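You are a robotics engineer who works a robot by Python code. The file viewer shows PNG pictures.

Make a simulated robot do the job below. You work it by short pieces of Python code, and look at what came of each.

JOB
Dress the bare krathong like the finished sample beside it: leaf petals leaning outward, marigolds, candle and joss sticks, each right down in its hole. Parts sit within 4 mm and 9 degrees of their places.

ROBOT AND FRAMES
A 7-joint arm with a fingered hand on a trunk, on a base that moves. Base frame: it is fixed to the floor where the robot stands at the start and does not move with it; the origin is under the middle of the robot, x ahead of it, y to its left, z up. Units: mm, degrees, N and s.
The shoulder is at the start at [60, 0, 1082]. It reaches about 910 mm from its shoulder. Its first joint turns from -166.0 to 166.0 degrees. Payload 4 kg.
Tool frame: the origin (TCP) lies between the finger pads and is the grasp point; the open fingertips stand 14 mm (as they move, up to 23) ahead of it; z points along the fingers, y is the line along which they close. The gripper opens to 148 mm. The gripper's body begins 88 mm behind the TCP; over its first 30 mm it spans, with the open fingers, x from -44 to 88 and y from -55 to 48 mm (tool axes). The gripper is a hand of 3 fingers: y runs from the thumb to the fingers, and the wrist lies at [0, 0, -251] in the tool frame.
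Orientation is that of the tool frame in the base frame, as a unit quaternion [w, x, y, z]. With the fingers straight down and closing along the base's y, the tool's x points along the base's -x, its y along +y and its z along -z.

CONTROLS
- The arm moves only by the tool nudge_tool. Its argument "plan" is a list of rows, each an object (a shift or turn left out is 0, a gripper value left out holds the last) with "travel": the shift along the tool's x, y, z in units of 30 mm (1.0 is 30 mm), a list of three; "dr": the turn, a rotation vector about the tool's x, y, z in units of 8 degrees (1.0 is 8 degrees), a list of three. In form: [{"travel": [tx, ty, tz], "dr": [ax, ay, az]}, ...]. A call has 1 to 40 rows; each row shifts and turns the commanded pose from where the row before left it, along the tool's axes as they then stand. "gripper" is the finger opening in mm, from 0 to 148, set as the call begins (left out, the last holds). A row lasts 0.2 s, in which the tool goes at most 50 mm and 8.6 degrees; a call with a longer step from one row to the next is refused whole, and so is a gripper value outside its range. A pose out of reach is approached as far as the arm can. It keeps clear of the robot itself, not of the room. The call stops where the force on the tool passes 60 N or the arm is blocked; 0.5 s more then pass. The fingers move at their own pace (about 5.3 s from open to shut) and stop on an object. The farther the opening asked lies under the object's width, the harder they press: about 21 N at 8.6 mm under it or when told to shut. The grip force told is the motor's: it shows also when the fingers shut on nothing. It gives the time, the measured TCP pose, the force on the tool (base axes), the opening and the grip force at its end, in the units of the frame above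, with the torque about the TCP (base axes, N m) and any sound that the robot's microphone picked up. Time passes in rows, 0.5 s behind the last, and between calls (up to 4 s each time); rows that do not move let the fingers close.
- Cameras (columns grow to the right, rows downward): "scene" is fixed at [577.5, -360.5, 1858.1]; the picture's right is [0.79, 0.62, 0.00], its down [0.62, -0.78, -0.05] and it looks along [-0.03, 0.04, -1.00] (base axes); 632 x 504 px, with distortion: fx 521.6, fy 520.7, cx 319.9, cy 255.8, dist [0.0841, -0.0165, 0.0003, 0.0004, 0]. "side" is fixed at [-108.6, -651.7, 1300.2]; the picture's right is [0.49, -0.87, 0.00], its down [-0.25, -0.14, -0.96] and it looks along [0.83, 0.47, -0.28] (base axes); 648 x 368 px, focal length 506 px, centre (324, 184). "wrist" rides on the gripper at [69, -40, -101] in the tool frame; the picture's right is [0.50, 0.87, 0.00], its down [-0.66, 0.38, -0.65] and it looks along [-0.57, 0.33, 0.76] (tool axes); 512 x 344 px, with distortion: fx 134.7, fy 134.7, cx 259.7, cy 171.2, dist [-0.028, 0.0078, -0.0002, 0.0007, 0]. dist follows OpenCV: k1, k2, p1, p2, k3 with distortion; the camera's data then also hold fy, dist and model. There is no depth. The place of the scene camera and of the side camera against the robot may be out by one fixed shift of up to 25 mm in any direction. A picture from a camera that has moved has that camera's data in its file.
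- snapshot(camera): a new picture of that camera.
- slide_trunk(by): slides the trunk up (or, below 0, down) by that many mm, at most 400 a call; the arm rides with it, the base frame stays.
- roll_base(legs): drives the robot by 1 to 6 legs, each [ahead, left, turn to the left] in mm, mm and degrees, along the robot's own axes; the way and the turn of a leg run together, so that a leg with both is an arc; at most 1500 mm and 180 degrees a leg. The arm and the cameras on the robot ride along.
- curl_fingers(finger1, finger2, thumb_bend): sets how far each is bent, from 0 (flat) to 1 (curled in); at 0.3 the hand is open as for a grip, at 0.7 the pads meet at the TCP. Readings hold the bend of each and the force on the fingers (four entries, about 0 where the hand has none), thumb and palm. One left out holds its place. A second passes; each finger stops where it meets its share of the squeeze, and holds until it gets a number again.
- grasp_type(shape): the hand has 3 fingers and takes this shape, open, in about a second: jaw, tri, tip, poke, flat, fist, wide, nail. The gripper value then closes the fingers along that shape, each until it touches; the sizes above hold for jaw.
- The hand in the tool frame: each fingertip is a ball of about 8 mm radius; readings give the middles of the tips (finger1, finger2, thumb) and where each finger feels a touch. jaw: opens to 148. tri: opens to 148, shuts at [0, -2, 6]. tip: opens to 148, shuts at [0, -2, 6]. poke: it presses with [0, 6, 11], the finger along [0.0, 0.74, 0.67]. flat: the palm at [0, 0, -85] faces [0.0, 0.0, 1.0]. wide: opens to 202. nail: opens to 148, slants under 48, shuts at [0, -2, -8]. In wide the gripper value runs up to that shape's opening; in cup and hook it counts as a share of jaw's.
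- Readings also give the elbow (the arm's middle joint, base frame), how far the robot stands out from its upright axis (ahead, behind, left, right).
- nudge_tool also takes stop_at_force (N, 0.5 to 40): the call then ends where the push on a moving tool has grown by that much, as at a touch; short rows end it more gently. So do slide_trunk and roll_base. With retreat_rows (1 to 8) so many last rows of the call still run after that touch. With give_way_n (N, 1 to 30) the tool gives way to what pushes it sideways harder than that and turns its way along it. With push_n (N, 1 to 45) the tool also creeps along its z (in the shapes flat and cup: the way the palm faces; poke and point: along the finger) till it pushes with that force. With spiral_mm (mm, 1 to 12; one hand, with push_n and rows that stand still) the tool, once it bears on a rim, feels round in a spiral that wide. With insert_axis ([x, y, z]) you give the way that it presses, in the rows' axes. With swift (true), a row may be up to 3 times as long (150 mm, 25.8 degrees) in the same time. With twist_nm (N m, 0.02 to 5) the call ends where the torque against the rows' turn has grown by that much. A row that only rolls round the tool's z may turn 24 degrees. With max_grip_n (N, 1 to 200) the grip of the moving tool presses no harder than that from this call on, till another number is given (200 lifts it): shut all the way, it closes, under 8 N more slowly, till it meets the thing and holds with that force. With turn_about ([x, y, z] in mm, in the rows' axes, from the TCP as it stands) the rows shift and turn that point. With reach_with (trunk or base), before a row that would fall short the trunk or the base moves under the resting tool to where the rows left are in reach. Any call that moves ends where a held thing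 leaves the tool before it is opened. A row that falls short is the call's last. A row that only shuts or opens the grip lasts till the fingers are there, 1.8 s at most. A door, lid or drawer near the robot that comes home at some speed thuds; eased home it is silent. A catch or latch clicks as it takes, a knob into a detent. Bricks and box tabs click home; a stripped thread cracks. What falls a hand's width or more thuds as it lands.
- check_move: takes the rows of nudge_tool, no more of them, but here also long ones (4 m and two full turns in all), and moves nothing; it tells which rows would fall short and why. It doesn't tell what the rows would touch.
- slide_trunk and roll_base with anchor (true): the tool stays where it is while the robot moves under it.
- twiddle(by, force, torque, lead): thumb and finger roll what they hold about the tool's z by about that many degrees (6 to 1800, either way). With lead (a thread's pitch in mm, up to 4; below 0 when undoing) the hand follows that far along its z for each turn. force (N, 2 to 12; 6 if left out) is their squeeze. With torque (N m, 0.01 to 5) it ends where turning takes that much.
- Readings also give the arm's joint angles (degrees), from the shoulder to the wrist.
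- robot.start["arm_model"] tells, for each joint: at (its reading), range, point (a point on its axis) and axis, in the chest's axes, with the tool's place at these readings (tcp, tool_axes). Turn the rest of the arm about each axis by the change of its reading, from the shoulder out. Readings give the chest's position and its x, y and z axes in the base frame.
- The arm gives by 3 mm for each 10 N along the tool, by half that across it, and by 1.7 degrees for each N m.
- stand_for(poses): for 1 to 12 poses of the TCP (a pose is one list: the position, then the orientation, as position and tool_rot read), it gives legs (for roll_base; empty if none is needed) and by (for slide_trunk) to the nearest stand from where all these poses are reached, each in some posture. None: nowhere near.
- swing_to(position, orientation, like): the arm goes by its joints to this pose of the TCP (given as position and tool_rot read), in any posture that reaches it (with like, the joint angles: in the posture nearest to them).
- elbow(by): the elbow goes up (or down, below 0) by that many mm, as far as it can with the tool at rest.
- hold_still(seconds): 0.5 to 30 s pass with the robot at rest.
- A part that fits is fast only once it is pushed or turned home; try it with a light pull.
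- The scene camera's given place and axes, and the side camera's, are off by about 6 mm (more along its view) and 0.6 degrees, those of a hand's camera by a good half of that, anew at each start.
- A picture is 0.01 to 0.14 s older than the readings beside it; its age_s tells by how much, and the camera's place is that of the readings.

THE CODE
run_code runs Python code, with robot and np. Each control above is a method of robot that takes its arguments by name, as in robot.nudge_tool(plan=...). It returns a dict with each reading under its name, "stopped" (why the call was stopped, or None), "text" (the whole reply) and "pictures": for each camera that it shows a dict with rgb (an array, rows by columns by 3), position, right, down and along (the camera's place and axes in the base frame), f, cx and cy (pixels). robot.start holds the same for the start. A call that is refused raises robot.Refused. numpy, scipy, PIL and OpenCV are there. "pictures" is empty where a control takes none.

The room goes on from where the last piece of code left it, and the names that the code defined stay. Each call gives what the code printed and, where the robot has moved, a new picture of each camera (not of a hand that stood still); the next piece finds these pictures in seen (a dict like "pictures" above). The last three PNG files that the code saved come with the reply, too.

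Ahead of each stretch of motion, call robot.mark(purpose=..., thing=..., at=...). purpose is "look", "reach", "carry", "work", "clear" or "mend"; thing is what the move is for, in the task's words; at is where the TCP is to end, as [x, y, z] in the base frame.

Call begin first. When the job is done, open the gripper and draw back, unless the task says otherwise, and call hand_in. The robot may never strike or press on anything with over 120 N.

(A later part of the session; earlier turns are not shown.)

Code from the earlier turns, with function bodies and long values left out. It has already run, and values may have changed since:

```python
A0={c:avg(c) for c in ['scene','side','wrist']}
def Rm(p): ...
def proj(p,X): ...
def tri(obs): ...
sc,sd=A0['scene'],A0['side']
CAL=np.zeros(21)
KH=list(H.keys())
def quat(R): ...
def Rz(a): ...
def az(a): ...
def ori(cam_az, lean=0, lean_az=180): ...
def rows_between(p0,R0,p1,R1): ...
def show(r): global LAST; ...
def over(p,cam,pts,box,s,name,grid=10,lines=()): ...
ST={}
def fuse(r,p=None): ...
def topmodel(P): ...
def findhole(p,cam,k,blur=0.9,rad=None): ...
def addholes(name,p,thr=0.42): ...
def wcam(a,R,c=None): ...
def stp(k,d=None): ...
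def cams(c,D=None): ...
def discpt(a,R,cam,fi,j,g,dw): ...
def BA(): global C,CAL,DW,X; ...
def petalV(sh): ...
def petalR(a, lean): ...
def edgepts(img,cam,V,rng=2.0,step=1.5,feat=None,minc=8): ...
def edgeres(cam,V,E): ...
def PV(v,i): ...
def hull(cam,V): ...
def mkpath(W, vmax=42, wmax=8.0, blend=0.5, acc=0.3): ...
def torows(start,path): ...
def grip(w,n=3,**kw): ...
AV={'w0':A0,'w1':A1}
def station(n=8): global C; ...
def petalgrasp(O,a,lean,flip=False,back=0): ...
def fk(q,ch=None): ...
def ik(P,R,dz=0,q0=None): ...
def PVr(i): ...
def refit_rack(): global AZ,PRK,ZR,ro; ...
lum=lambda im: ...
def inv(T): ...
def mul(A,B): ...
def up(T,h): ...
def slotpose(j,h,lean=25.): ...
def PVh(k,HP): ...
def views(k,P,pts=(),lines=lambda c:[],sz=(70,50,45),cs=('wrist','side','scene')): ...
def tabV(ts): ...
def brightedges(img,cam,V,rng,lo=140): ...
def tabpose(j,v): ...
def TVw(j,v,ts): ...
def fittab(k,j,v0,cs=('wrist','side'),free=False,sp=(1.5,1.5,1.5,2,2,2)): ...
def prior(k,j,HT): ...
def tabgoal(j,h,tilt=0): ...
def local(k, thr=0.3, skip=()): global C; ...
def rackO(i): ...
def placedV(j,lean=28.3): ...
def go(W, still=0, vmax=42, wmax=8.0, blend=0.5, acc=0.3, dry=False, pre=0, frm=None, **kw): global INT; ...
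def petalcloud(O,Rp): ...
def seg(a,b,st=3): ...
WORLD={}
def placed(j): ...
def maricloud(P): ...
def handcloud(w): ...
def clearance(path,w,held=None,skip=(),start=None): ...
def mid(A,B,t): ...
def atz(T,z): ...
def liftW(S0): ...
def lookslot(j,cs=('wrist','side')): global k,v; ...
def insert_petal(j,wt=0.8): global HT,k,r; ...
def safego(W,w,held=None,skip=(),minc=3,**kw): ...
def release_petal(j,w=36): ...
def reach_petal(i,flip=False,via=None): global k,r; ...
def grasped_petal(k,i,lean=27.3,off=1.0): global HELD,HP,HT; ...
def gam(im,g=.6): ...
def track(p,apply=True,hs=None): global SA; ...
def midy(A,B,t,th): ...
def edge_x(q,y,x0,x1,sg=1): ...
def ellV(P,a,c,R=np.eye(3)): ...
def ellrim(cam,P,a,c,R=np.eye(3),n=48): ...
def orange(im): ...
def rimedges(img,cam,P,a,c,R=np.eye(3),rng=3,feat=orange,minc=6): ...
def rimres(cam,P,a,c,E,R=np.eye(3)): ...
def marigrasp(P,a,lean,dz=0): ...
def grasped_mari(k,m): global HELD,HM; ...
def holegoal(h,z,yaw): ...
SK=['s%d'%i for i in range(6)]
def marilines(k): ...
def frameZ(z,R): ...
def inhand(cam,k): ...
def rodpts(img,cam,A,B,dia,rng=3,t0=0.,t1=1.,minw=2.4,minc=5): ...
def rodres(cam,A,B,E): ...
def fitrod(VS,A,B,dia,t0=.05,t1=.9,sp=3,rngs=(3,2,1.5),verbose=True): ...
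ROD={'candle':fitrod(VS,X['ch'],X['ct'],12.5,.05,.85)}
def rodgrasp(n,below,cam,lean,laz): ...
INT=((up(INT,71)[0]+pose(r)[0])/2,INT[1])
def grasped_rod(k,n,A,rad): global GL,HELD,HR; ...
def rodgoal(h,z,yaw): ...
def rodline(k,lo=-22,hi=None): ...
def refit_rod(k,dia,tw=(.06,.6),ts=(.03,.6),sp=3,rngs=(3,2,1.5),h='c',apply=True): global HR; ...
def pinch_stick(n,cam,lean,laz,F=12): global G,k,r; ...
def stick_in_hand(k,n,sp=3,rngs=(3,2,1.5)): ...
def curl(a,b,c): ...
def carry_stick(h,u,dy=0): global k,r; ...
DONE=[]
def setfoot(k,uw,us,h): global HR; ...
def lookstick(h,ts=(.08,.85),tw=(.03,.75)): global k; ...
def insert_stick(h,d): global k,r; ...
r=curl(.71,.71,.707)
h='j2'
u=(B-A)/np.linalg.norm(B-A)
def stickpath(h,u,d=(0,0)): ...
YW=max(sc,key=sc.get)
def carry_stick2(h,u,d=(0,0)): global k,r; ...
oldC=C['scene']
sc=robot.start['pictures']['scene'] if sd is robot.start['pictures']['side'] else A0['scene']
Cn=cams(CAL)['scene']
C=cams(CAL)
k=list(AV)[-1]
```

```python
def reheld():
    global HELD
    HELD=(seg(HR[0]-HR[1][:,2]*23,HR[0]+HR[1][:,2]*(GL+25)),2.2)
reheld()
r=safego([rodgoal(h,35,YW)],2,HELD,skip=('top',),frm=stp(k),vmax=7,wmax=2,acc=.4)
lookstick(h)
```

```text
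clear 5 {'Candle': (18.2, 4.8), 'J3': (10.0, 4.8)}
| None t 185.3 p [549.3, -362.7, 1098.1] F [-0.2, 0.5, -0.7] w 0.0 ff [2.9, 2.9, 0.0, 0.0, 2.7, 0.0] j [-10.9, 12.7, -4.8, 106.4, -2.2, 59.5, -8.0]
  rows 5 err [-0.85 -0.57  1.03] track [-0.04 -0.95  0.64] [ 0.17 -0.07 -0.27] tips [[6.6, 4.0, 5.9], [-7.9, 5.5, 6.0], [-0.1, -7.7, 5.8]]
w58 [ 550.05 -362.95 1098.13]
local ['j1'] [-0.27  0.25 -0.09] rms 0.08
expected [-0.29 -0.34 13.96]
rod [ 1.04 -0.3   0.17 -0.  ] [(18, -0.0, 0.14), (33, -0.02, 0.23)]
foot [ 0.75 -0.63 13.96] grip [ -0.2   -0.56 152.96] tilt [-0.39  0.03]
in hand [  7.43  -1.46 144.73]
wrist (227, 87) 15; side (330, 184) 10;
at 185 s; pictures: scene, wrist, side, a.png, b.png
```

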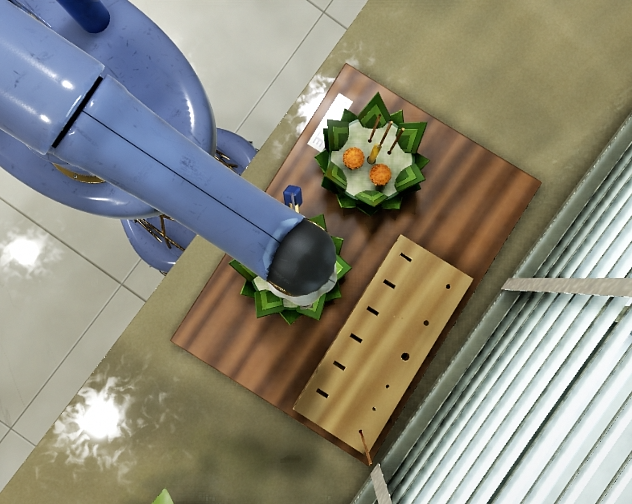

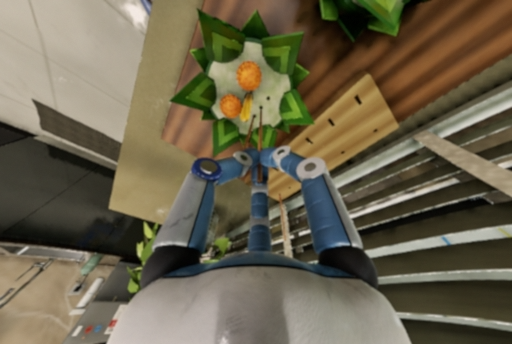

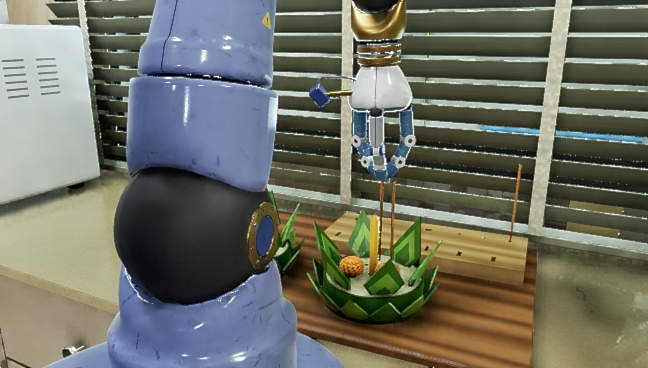

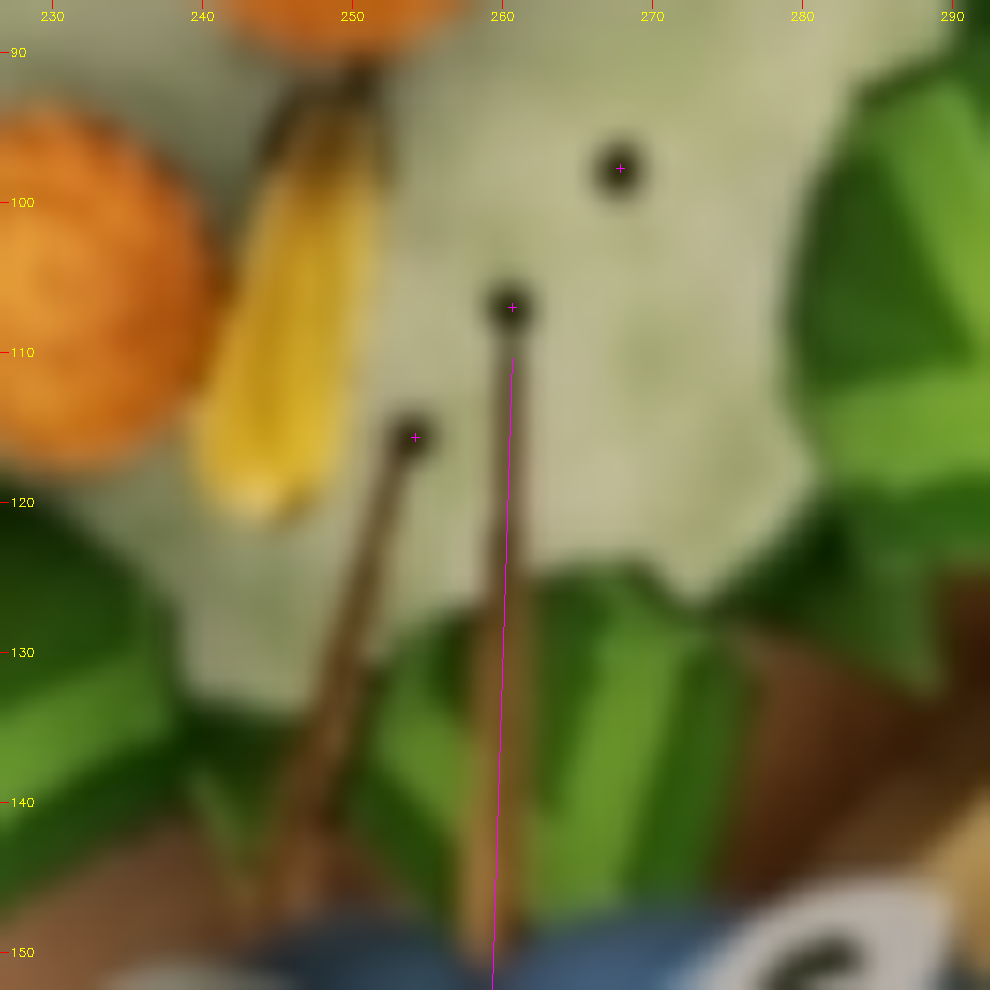

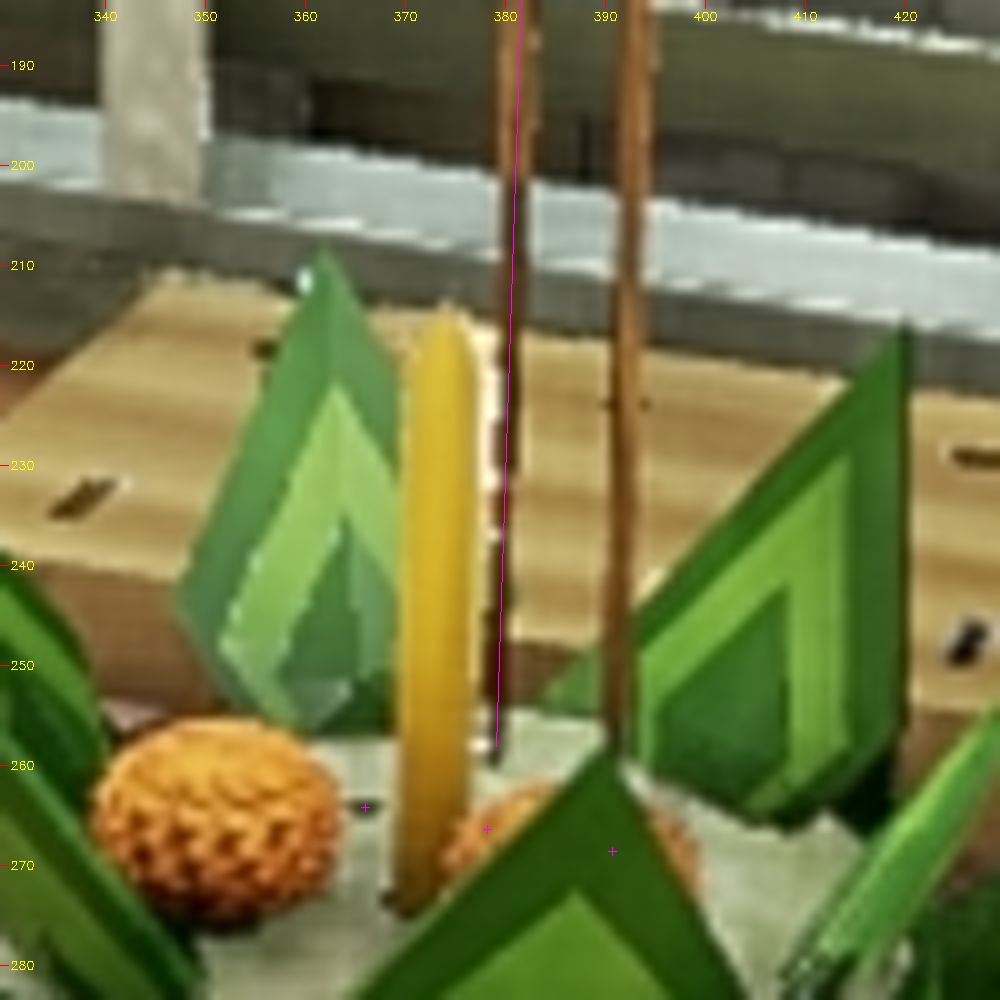

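```python
insert_stick(h,(-.35,.5))
```

```text
| stopped in row 11: the force on the tool changed by as much as was asked; the commanded pose now lies on the row's line, as far along as the tool got t 188.2 p [549.2, -360.4, 1061.4] F [-0.3, -1.4, 0.4] w 0.0 ff [3.1, 3.3, 0.1, 0.0, 2.8, 0.1] j [-11.0, 15.3, -4.6, 109.8, -2.1, 53.5, -7.6]
  rows 11 err [-0.23  1.8   1.83] track [0.26 1.04 0.  ] [ 0.15 -0.06 -0.23] tips [[6.6, 4.0, 5.9], [-7.9, 5.5, 6.0], [-0.1, -7.7, 5.8]]
w59 [ 549.43 -361.6  1061.59]
local ['j1'] [-0.1   0.3  -0.08] rms 0.07
mouth point [ 0.22  0.8  -0.56]
wrist (215, 88) 11; side (319, 172) 8;
at 188 s; pictures: scene, wrist, side, a.png, b.png
```

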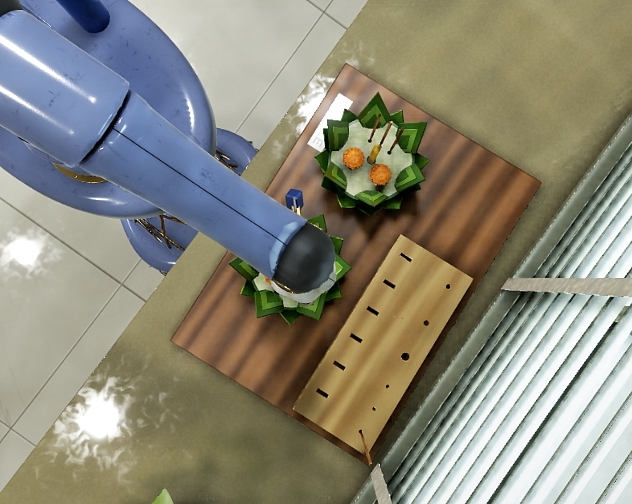

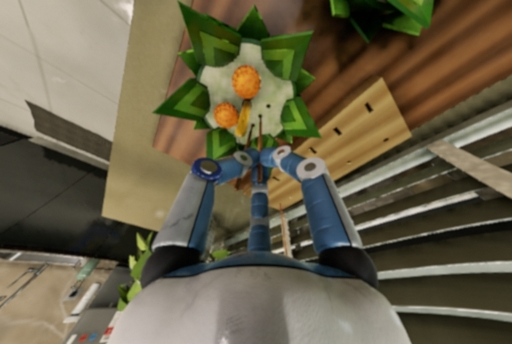

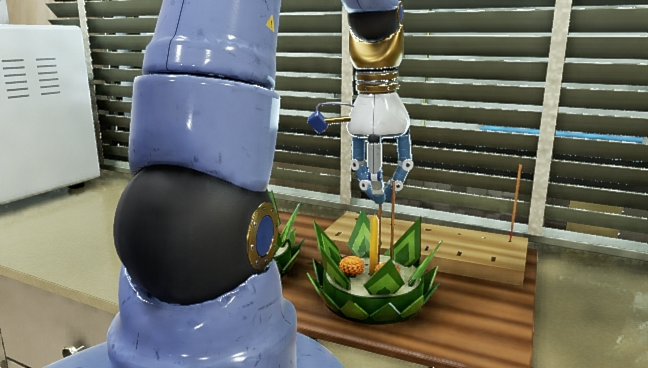

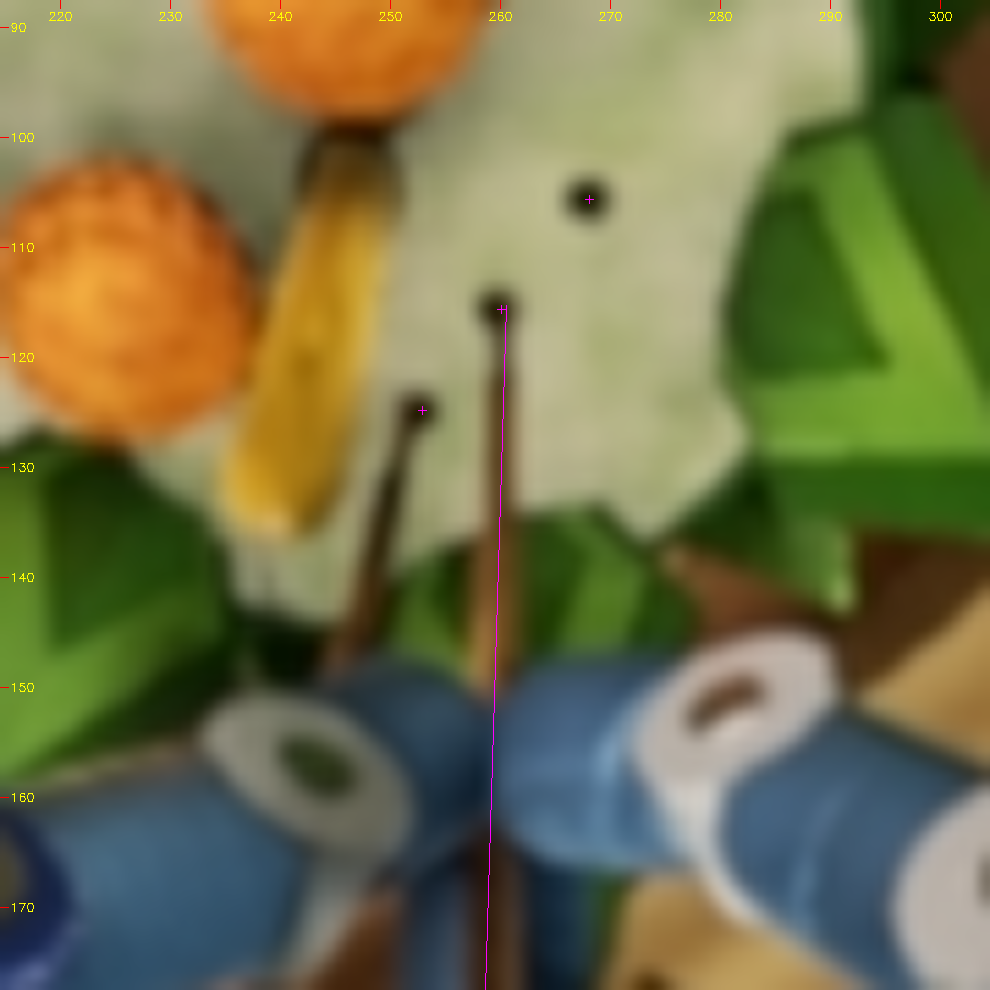

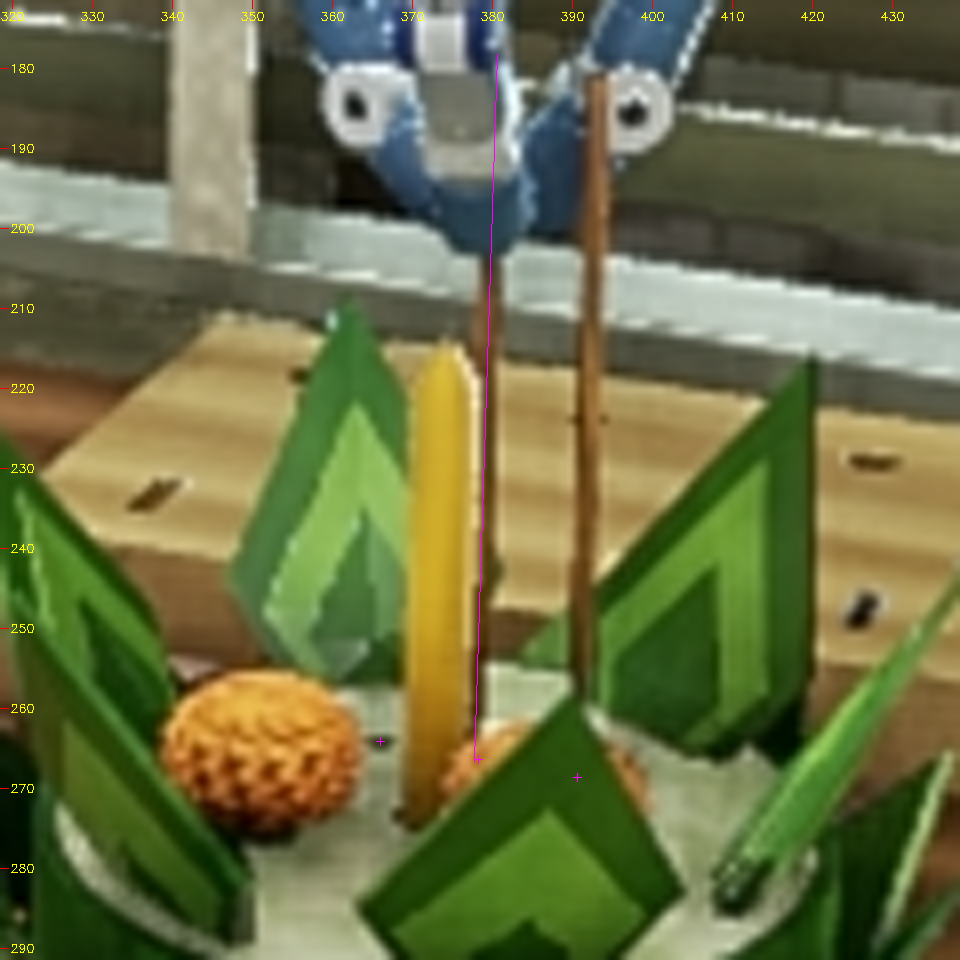

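```python
DONE.append('j2'); WORLD['J2']=(seg(X['j2'],X['j2']+[0,0,143]),3)
T=up(INT,[0,0,49])
robot.mark(purpose='clear',thing='joss stick',at=T[0].tolist())
r=safego([T],28,skip=('J2',),gripper=28,pre=3,vmax=20,acc=.4)
k=station()
views(k,X['j2']+[0,0,70],[X[q] for q in KH[3:6]],lambda c:[],sz=(55,62),cs=('wrist','side'))
```

```text
clear 5 {'Candle': (8.3, 0.0), 'J3': (10.4, 0.0)}
| None t 191.2 p [549.2, -361.0, 1108.6] F [-0.4, 0.5, 0.0] w 27.5 ff [0.0, 0.0, 0.0, 0.0, 0.0, 0.0] j [-10.8, 11.8, -4.6, 105.3, -2.3, 61.5, -7.9]
  rows 8 err [ 0.22  0.29 -1.8 ] track [ 0.22  0.29 -1.8 ] [ 0.12 -0.05 -0.2 ] tips [[18.6, 11.1, 6.2], [-19.6, 11.1, 6.3], [-0.4, -22.5, 5.7]]
w60 [ 549.32 -361.92 1109.49]
wrist (205, 66) 9; side (318, 162) 8;
at 191 s; pictures: scene, wrist, side, a.png, b.png
```

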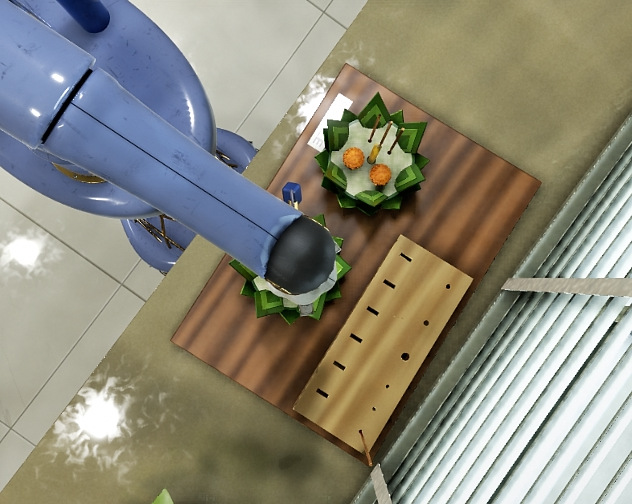

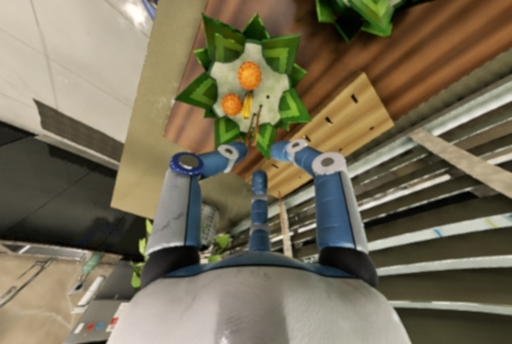

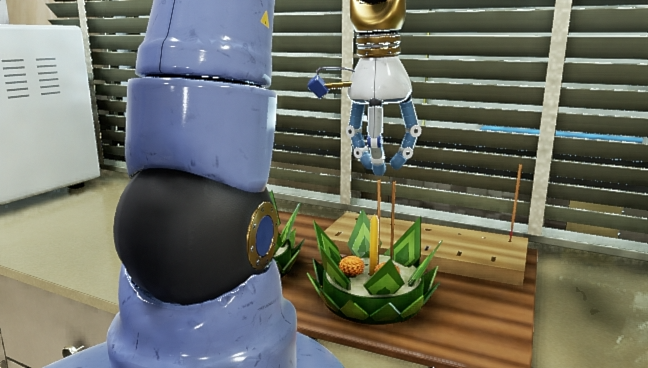

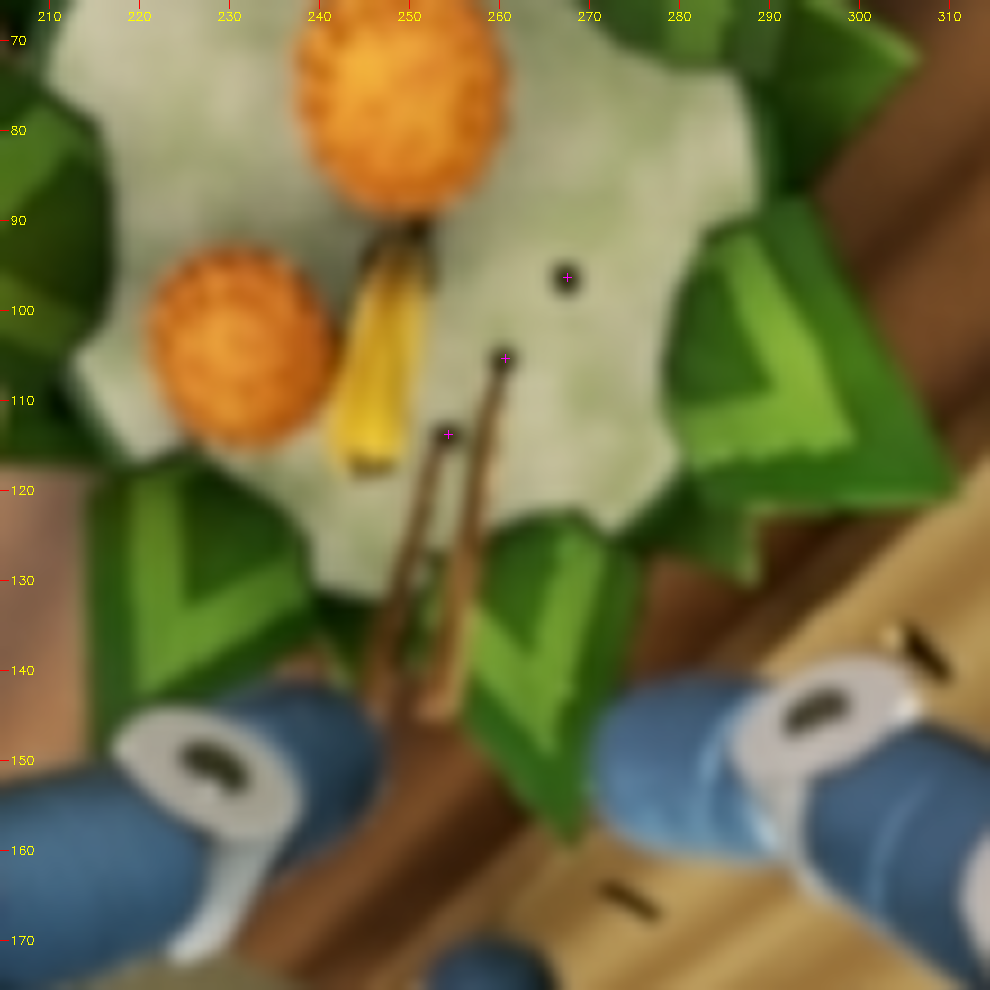

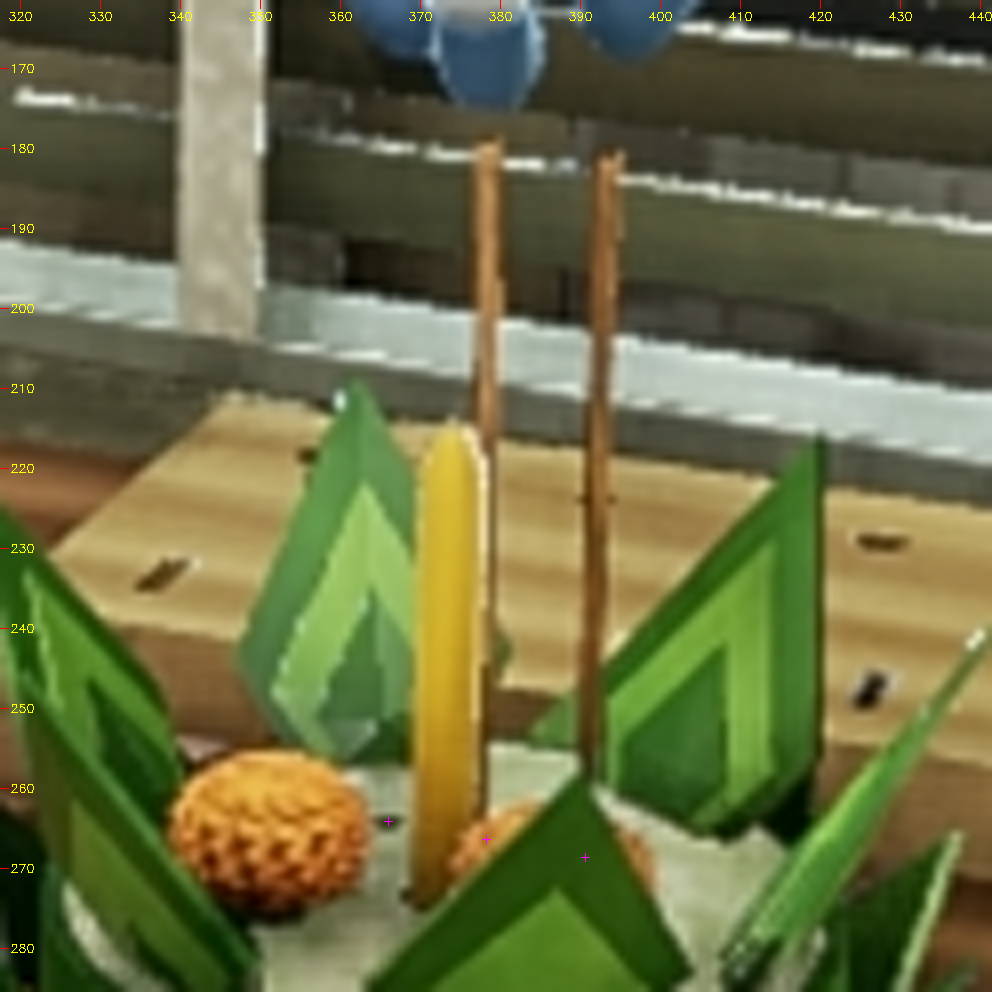

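```python
t2,e_=tri([(C[k],(253,144.8)),(C['side'],(378.4,179.3))]);print(t2,t2-X['j2'],e_)
WORLD['J2']=(seg(X['j2'],t2),2.2)
n='k2';A,B=ROD[n];u=(B-A)/np.linalg.norm(B-A);print(ROD[n],u)
for cam_,lean_,laz_ in [(125,9,170),(135,9,170),(125,10,168),(120,8,166)]:
    G=rodgrasp(n,25,cam_,lean_,laz_)
    W=[atz(mid(INT,G,.8),1112), up(G,[-5,0,52]), up(G,18)]
    print(cam_,lean_,laz_,clearance(mkpath([INT]+W+[G],vmax=30,blend=.35),28));go(W,vmax=30,blend=.35,dry=True);
    print([round(np.linalg.norm(q[0]-q[1][:,2]*251-np.array([135.6,-398.1,1153.6]))) for q in [W[1],G,up(G,u*[1,1,0]*20+[0,0,38]),up(G,[-25,10,70])]], np.degrees(np.arccos(-G[1][:,2]@u)))
```

```text
[ 540.36 -362.36 1082.67] [ -9.71  -0.24 143.53] [0.77 0.77]
(array([ 793.95, -514.79,  925.86]), array([ 797.1 , -516.4 , 1068.79])) [ 0.02 -0.01  1.  ]
clear 14 {'k2': (9.2, 12.0), 'J3': (11.5, 1.5), 'J2': (13.7, 0.8), 'blind': (14.1, 13.8)}
125 9 170 9.2
14 every row is in reach

[656, 647, 657, 642] 10.363786249284328
clear 14 {'k2': (9.0, 12.0), 'J3': (11.4, 1.5), 'J2': (13.7, 0.8), 'blind': (10.2, 13.8)}
135 9 170 9.0
14 every row is in reach

[656, 647, 657, 642] 10.363786249284292
clear 14 {'k2': (9.2, 12.0), 'J3': (11.4, 1.5), 'J2': (13.6, 0.8), 'blind': (15.9, 13.8)}
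125 10 168 9.2
14 every row is in reach

[652, 643, 653, 637] 11.375026096518525
clear 14 {'k2': (9.4, 12.0), 'J3': (11.5, 1.5), 'J2': (13.6, 0.8), 'blind': (11.9, 13.8)}
120 8 166 9.4
14 every row is in reach

[661, 652, 662, 646] 9.38647430815759
at 191 s; pictures: scene, wrist, side
```

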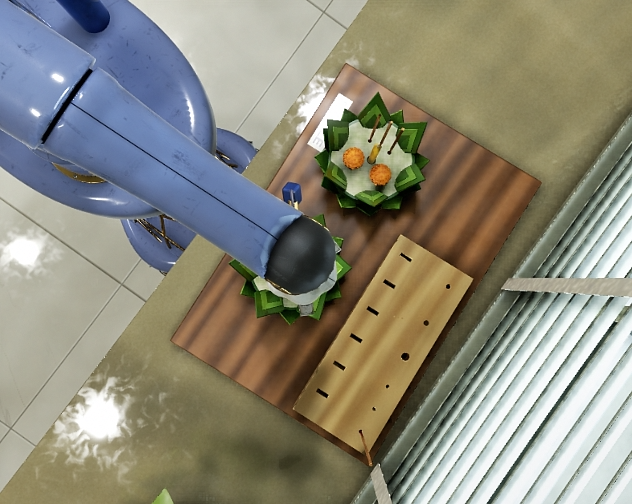

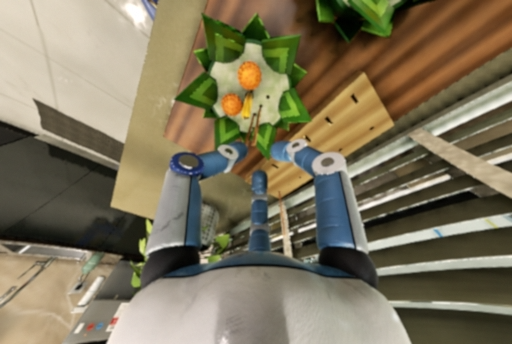

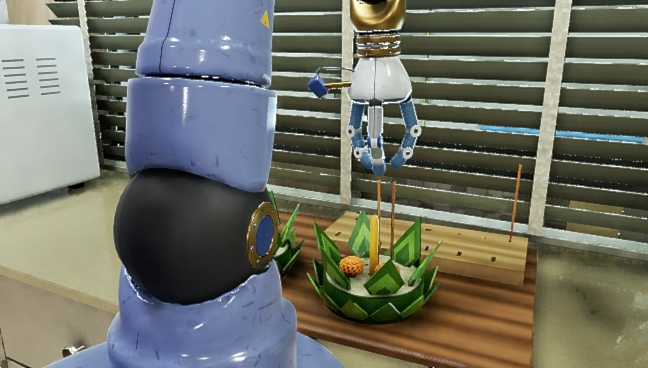

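```python
G=rodgrasp(n,25,125,9,170)
W=[atz(mid(INT,G,.8),1112), up(G,[-5,0,52]), up(G,18)]
robot.mark(purpose='reach',thing='joss stick',at=G[0].tolist())
r=safego(W,28,minc=3,vmax=30,blend=.35)
k=station()
old=ROD[n]
ROD[n]=fitrod([(AV[k]['wrist']['rgb'],C[k],(.1,.97)),(A0['side']['rgb'],C['side'],(.05,.95))],*ROD[n],4,sp=1,rngs=(2,1.5,1.2))
print(old,ROD[n])
views(k,ROD[n][1]-[0,0,40],[],lambda c:[np.array(ROD[n])],sz=(50,55),cs=('wrist','side'))
```

```text
clear 14 {'k2': (9.4, 13.0), 'J3': (11.5, 1.5), 'J2': (13.7, 0.8), 'blind': (14.1, 13.8)}
| None t 194.4 p [795.4, -513.9, 1065.5] F [-0.9, -0.9, 0.3] w 27.5 ff [0.0, 0.2, 0.0, 0.0, 0.0, 0.0] j [8.1, 59.4, -6.6, 33.3, 5.9, 78.8, -17.1]
  rows 14 err [-0.3   2.07 -1.73] track [-0.34  2.09 -1.72] [0.05 0.27 0.21] tips [[18.6, 11.1, 6.2], [-19.6, 11.1, 6.3], [-0.4, -22.5, 5.7]]
w61 [ 795.69 -515.4  1066.74]
rod [ 1.59 -0.12  2.48  0.12] [(27, 0.01, 0.31), (31, -0.0, 0.18)]
(array([ 793.95, -514.79,  925.86]), array([ 797.1 , -516.4 , 1068.79])) (array([ 795.53, -514.91,  925.86]), array([ 799.58, -516.27, 1068.79]))
wrist (208, 94) 10; side (462, 131) 9;
at 194 s; pictures: scene, wrist, side, a.png, b.png
```

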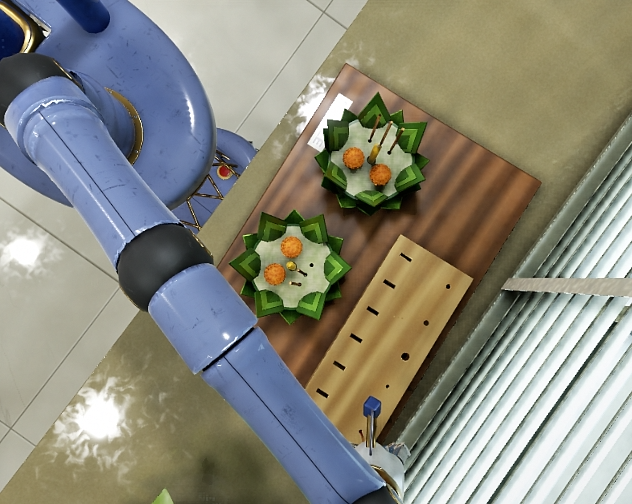

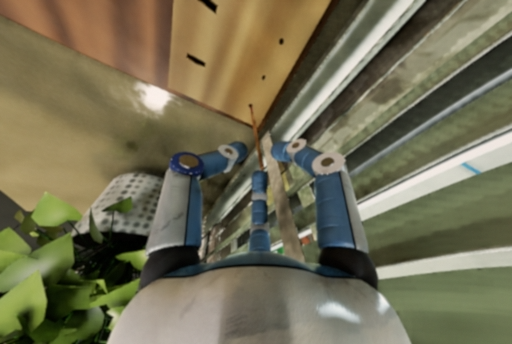

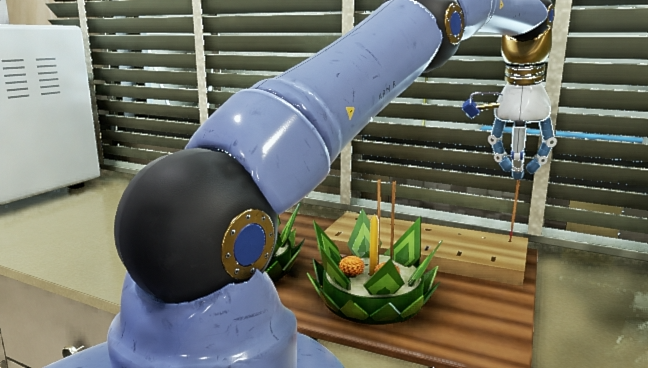

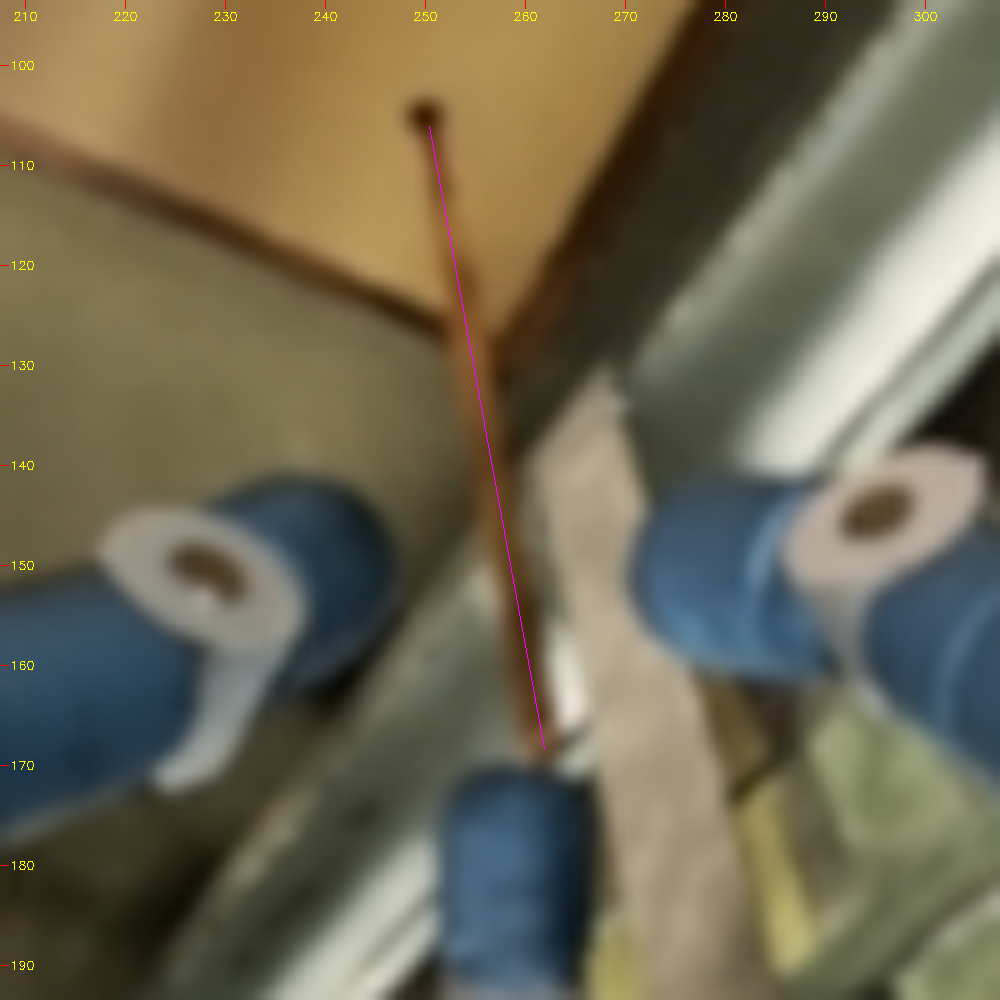

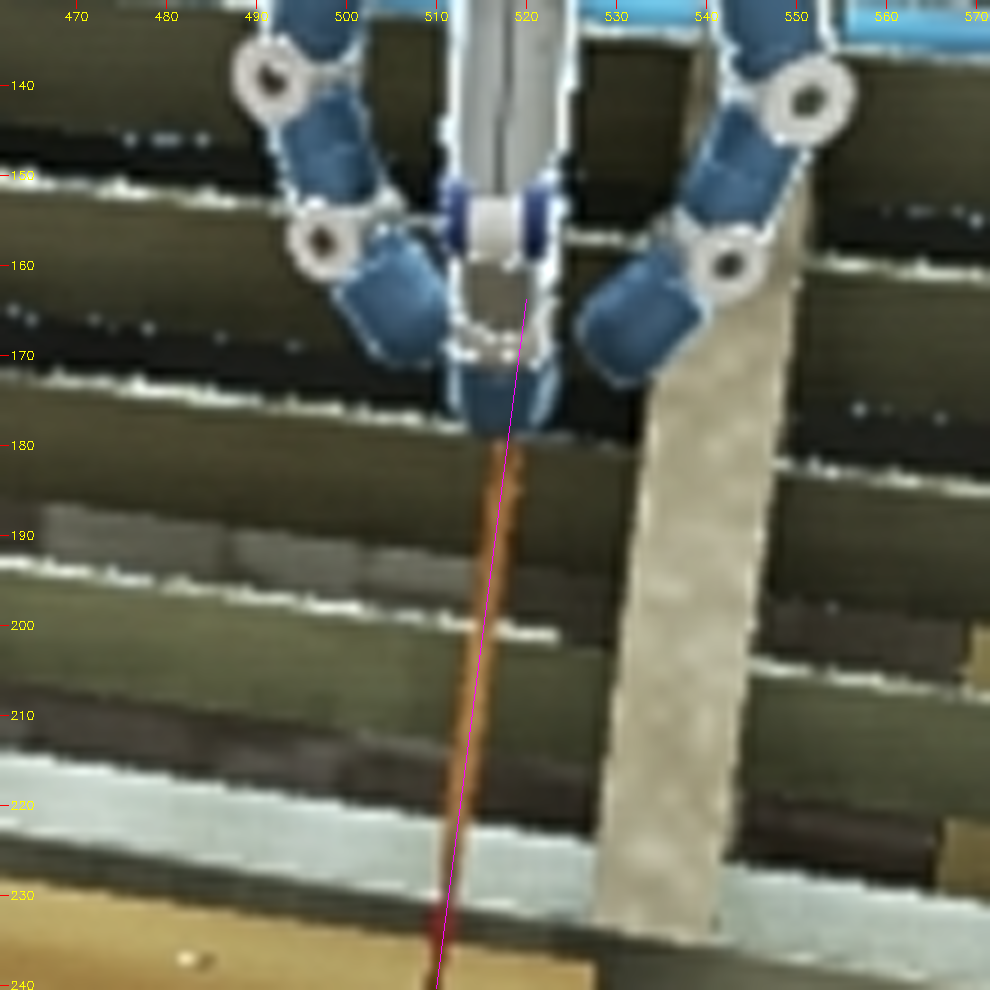

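```python
G=up(rodgrasp(n,25,125,9,170),[-.8,.3,0])
r=go([G],frm=stp(k),vmax=10,acc=.5,gripper=16)
k=station(); A,B,g=stick_in_hand(k,n);print(stp(k)[1]@[g[0],g[1],0])
views(k,ROD[n][1]-[0,0,40],[],lambda c:[np.array([A,B])],sz=(50,55),cs=('wrist','side'))
```

```text
| None t 195.4 p [797.8, -515.8, 1050.3] F [-0.1, 0.0, -0.3] w 15.6 ff [0.1, 0.0, 0.0, 0.0, 0.1, 0.1] j [7.8, 58.6, -6.6, 38.1, 5.9, 74.1, -16.9]
  rows 3 err [ 0.58 -0.21  1.07] track [0.5  0.06 0.85] [-0.23 -0.13  0.01] tips [[13.6, 8.2, 6.0], [-13.0, 7.7, 6.1], [-0.2, -16.3, 5.8]]
w62 [ 798.54 -516.23 1049.13]
rod [-0.06  0.22  0.98 -0.5 ] [(21, 0.01, 0.19), (4, -0.26, 0.25), (24, 0.01, 0.23)]
[ 795.47 -514.69  925.86] [ 800.56 -516.78 1068.79] grip point [-0.03  0.25  5.5 ]
[ 0.25 -0.01  0.04]
wrist (208, 102) 10; side (462, 131) 9;
at 195 s; pictures: scene, wrist, side, a.png, b.png
```

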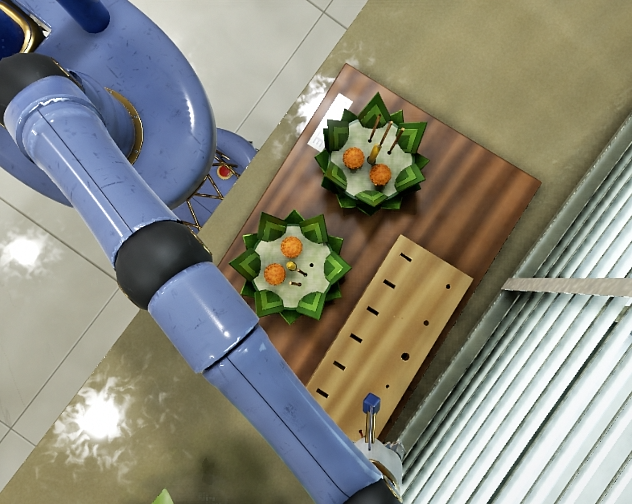

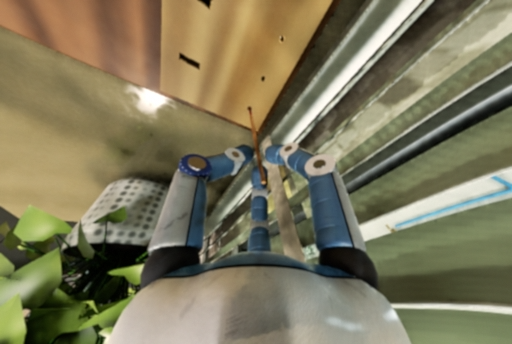

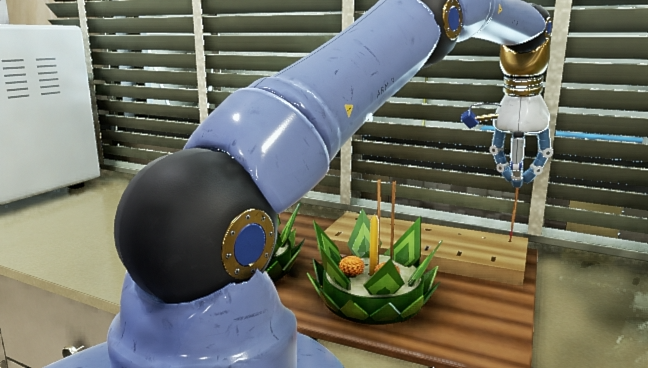

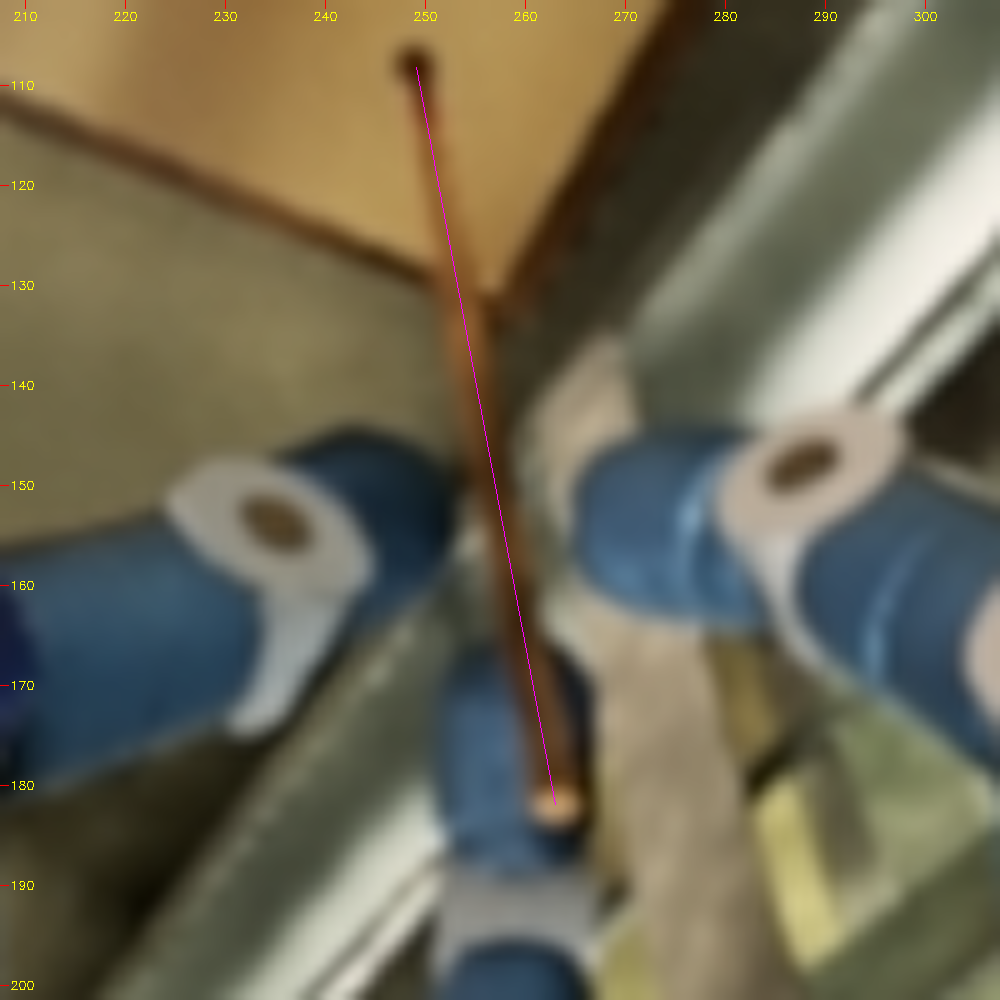

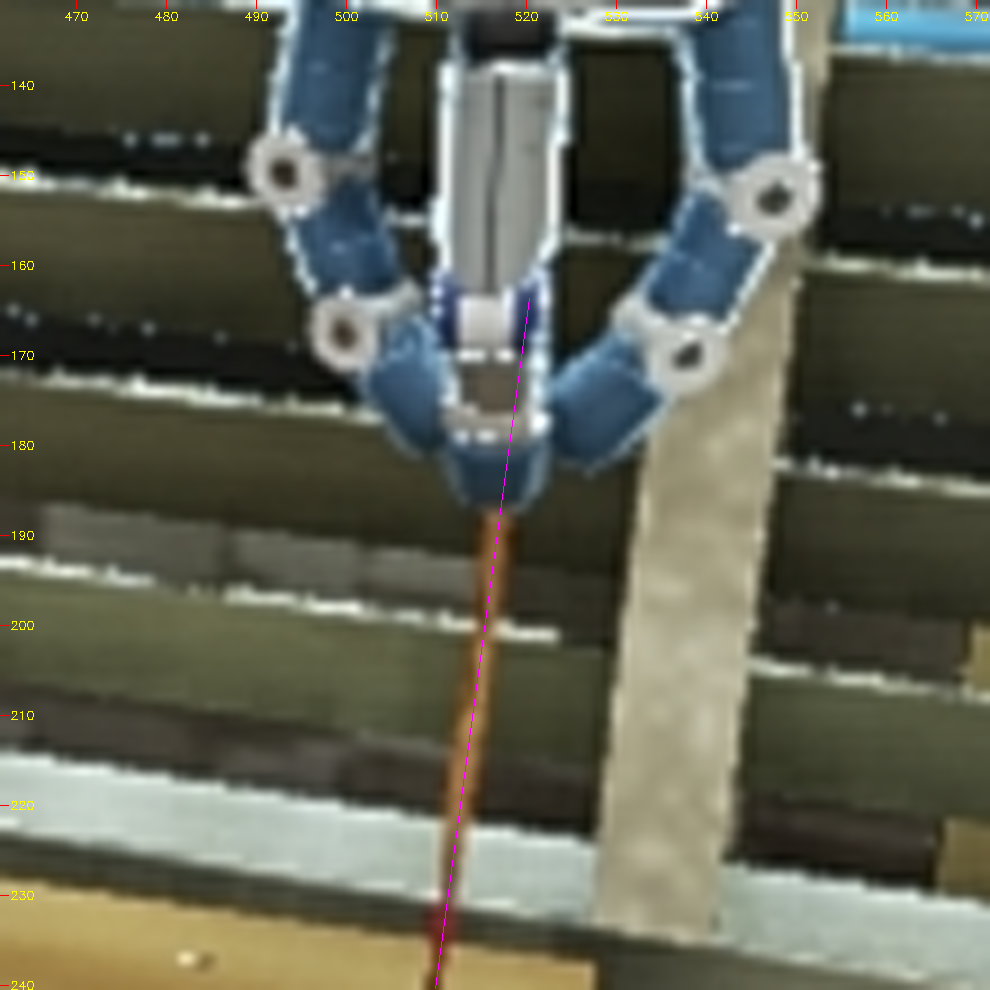

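```python
r=curl(.71,.71,.707)
ff=np.array(r['finger forces'])[[0,1,4]]
if ff.min()<2: r=curl(.71,.71,.707)
k=station(); A,B,g=stick_in_hand(k,n,sp=1,rngs=(2,1.5))
views(k,ROD[n][1]-[0,0,40],[],lambda c:[np.array([A,B])],sz=(50,),cs=('wrist',))
```

```text
| None t 196.7 p [797.8, -515.8, 1050.4] F [0.0, -1.7, 0.0] w 0.6 ff [0.6, 0.6, 0.1, 0.1, 0.7, 0.0] j [7.8, 58.6, -6.6, 38.2, 5.9, 74.1, -16.9]
   [0.69, 0.69, 0.7] [[7.7, 4.8, 6.0], [-9.1, 4.7, 6.4], [0.3, -9.3, 6.7]] [[2.1, 1.3, 6.3], [-1.2, 1.2, 5.2], [-0.8, -2.5, 7.5]] 1.2 [-0.02, -0.1, -0.14]
| None t 197.6 p [797.8, -515.8, 1050.3] F [0.7, -0.9, -0.3] w 0.0 ff [3.0, 2.8, 0.0, 0.0, 2.2, 0.0] j [7.8, 58.6, -6.6, 38.2, 5.9, 74.1, -16.9]
   [0.7, 0.69, 0.69] [[7.2, 3.8, 5.3], [-7.7, 3.6, 5.7], [-0.1, -8.3, 5.7]] [[0.5, 0.7, 6.2], [-3.0, 2.4, 4.8], [-0.2, -1.6, 7.2]] 4.4 [0.01, 0.12, -0.05]
w63 [ 798.54 -516.23 1049.13]
rod [-0.03  0.26  0.7  -0.17] [(21, 0.01, 0.21), (4, -0.27, 0.31), (24, 0.01, 0.32)]
[ 795.5  -514.65  925.86] [ 800.27 -516.44 1068.79] grip point [0.28 0.04 5.5 ]
wrist (208, 102) 10;
at 198 s; pictures: scene, wrist, side, a.png
```

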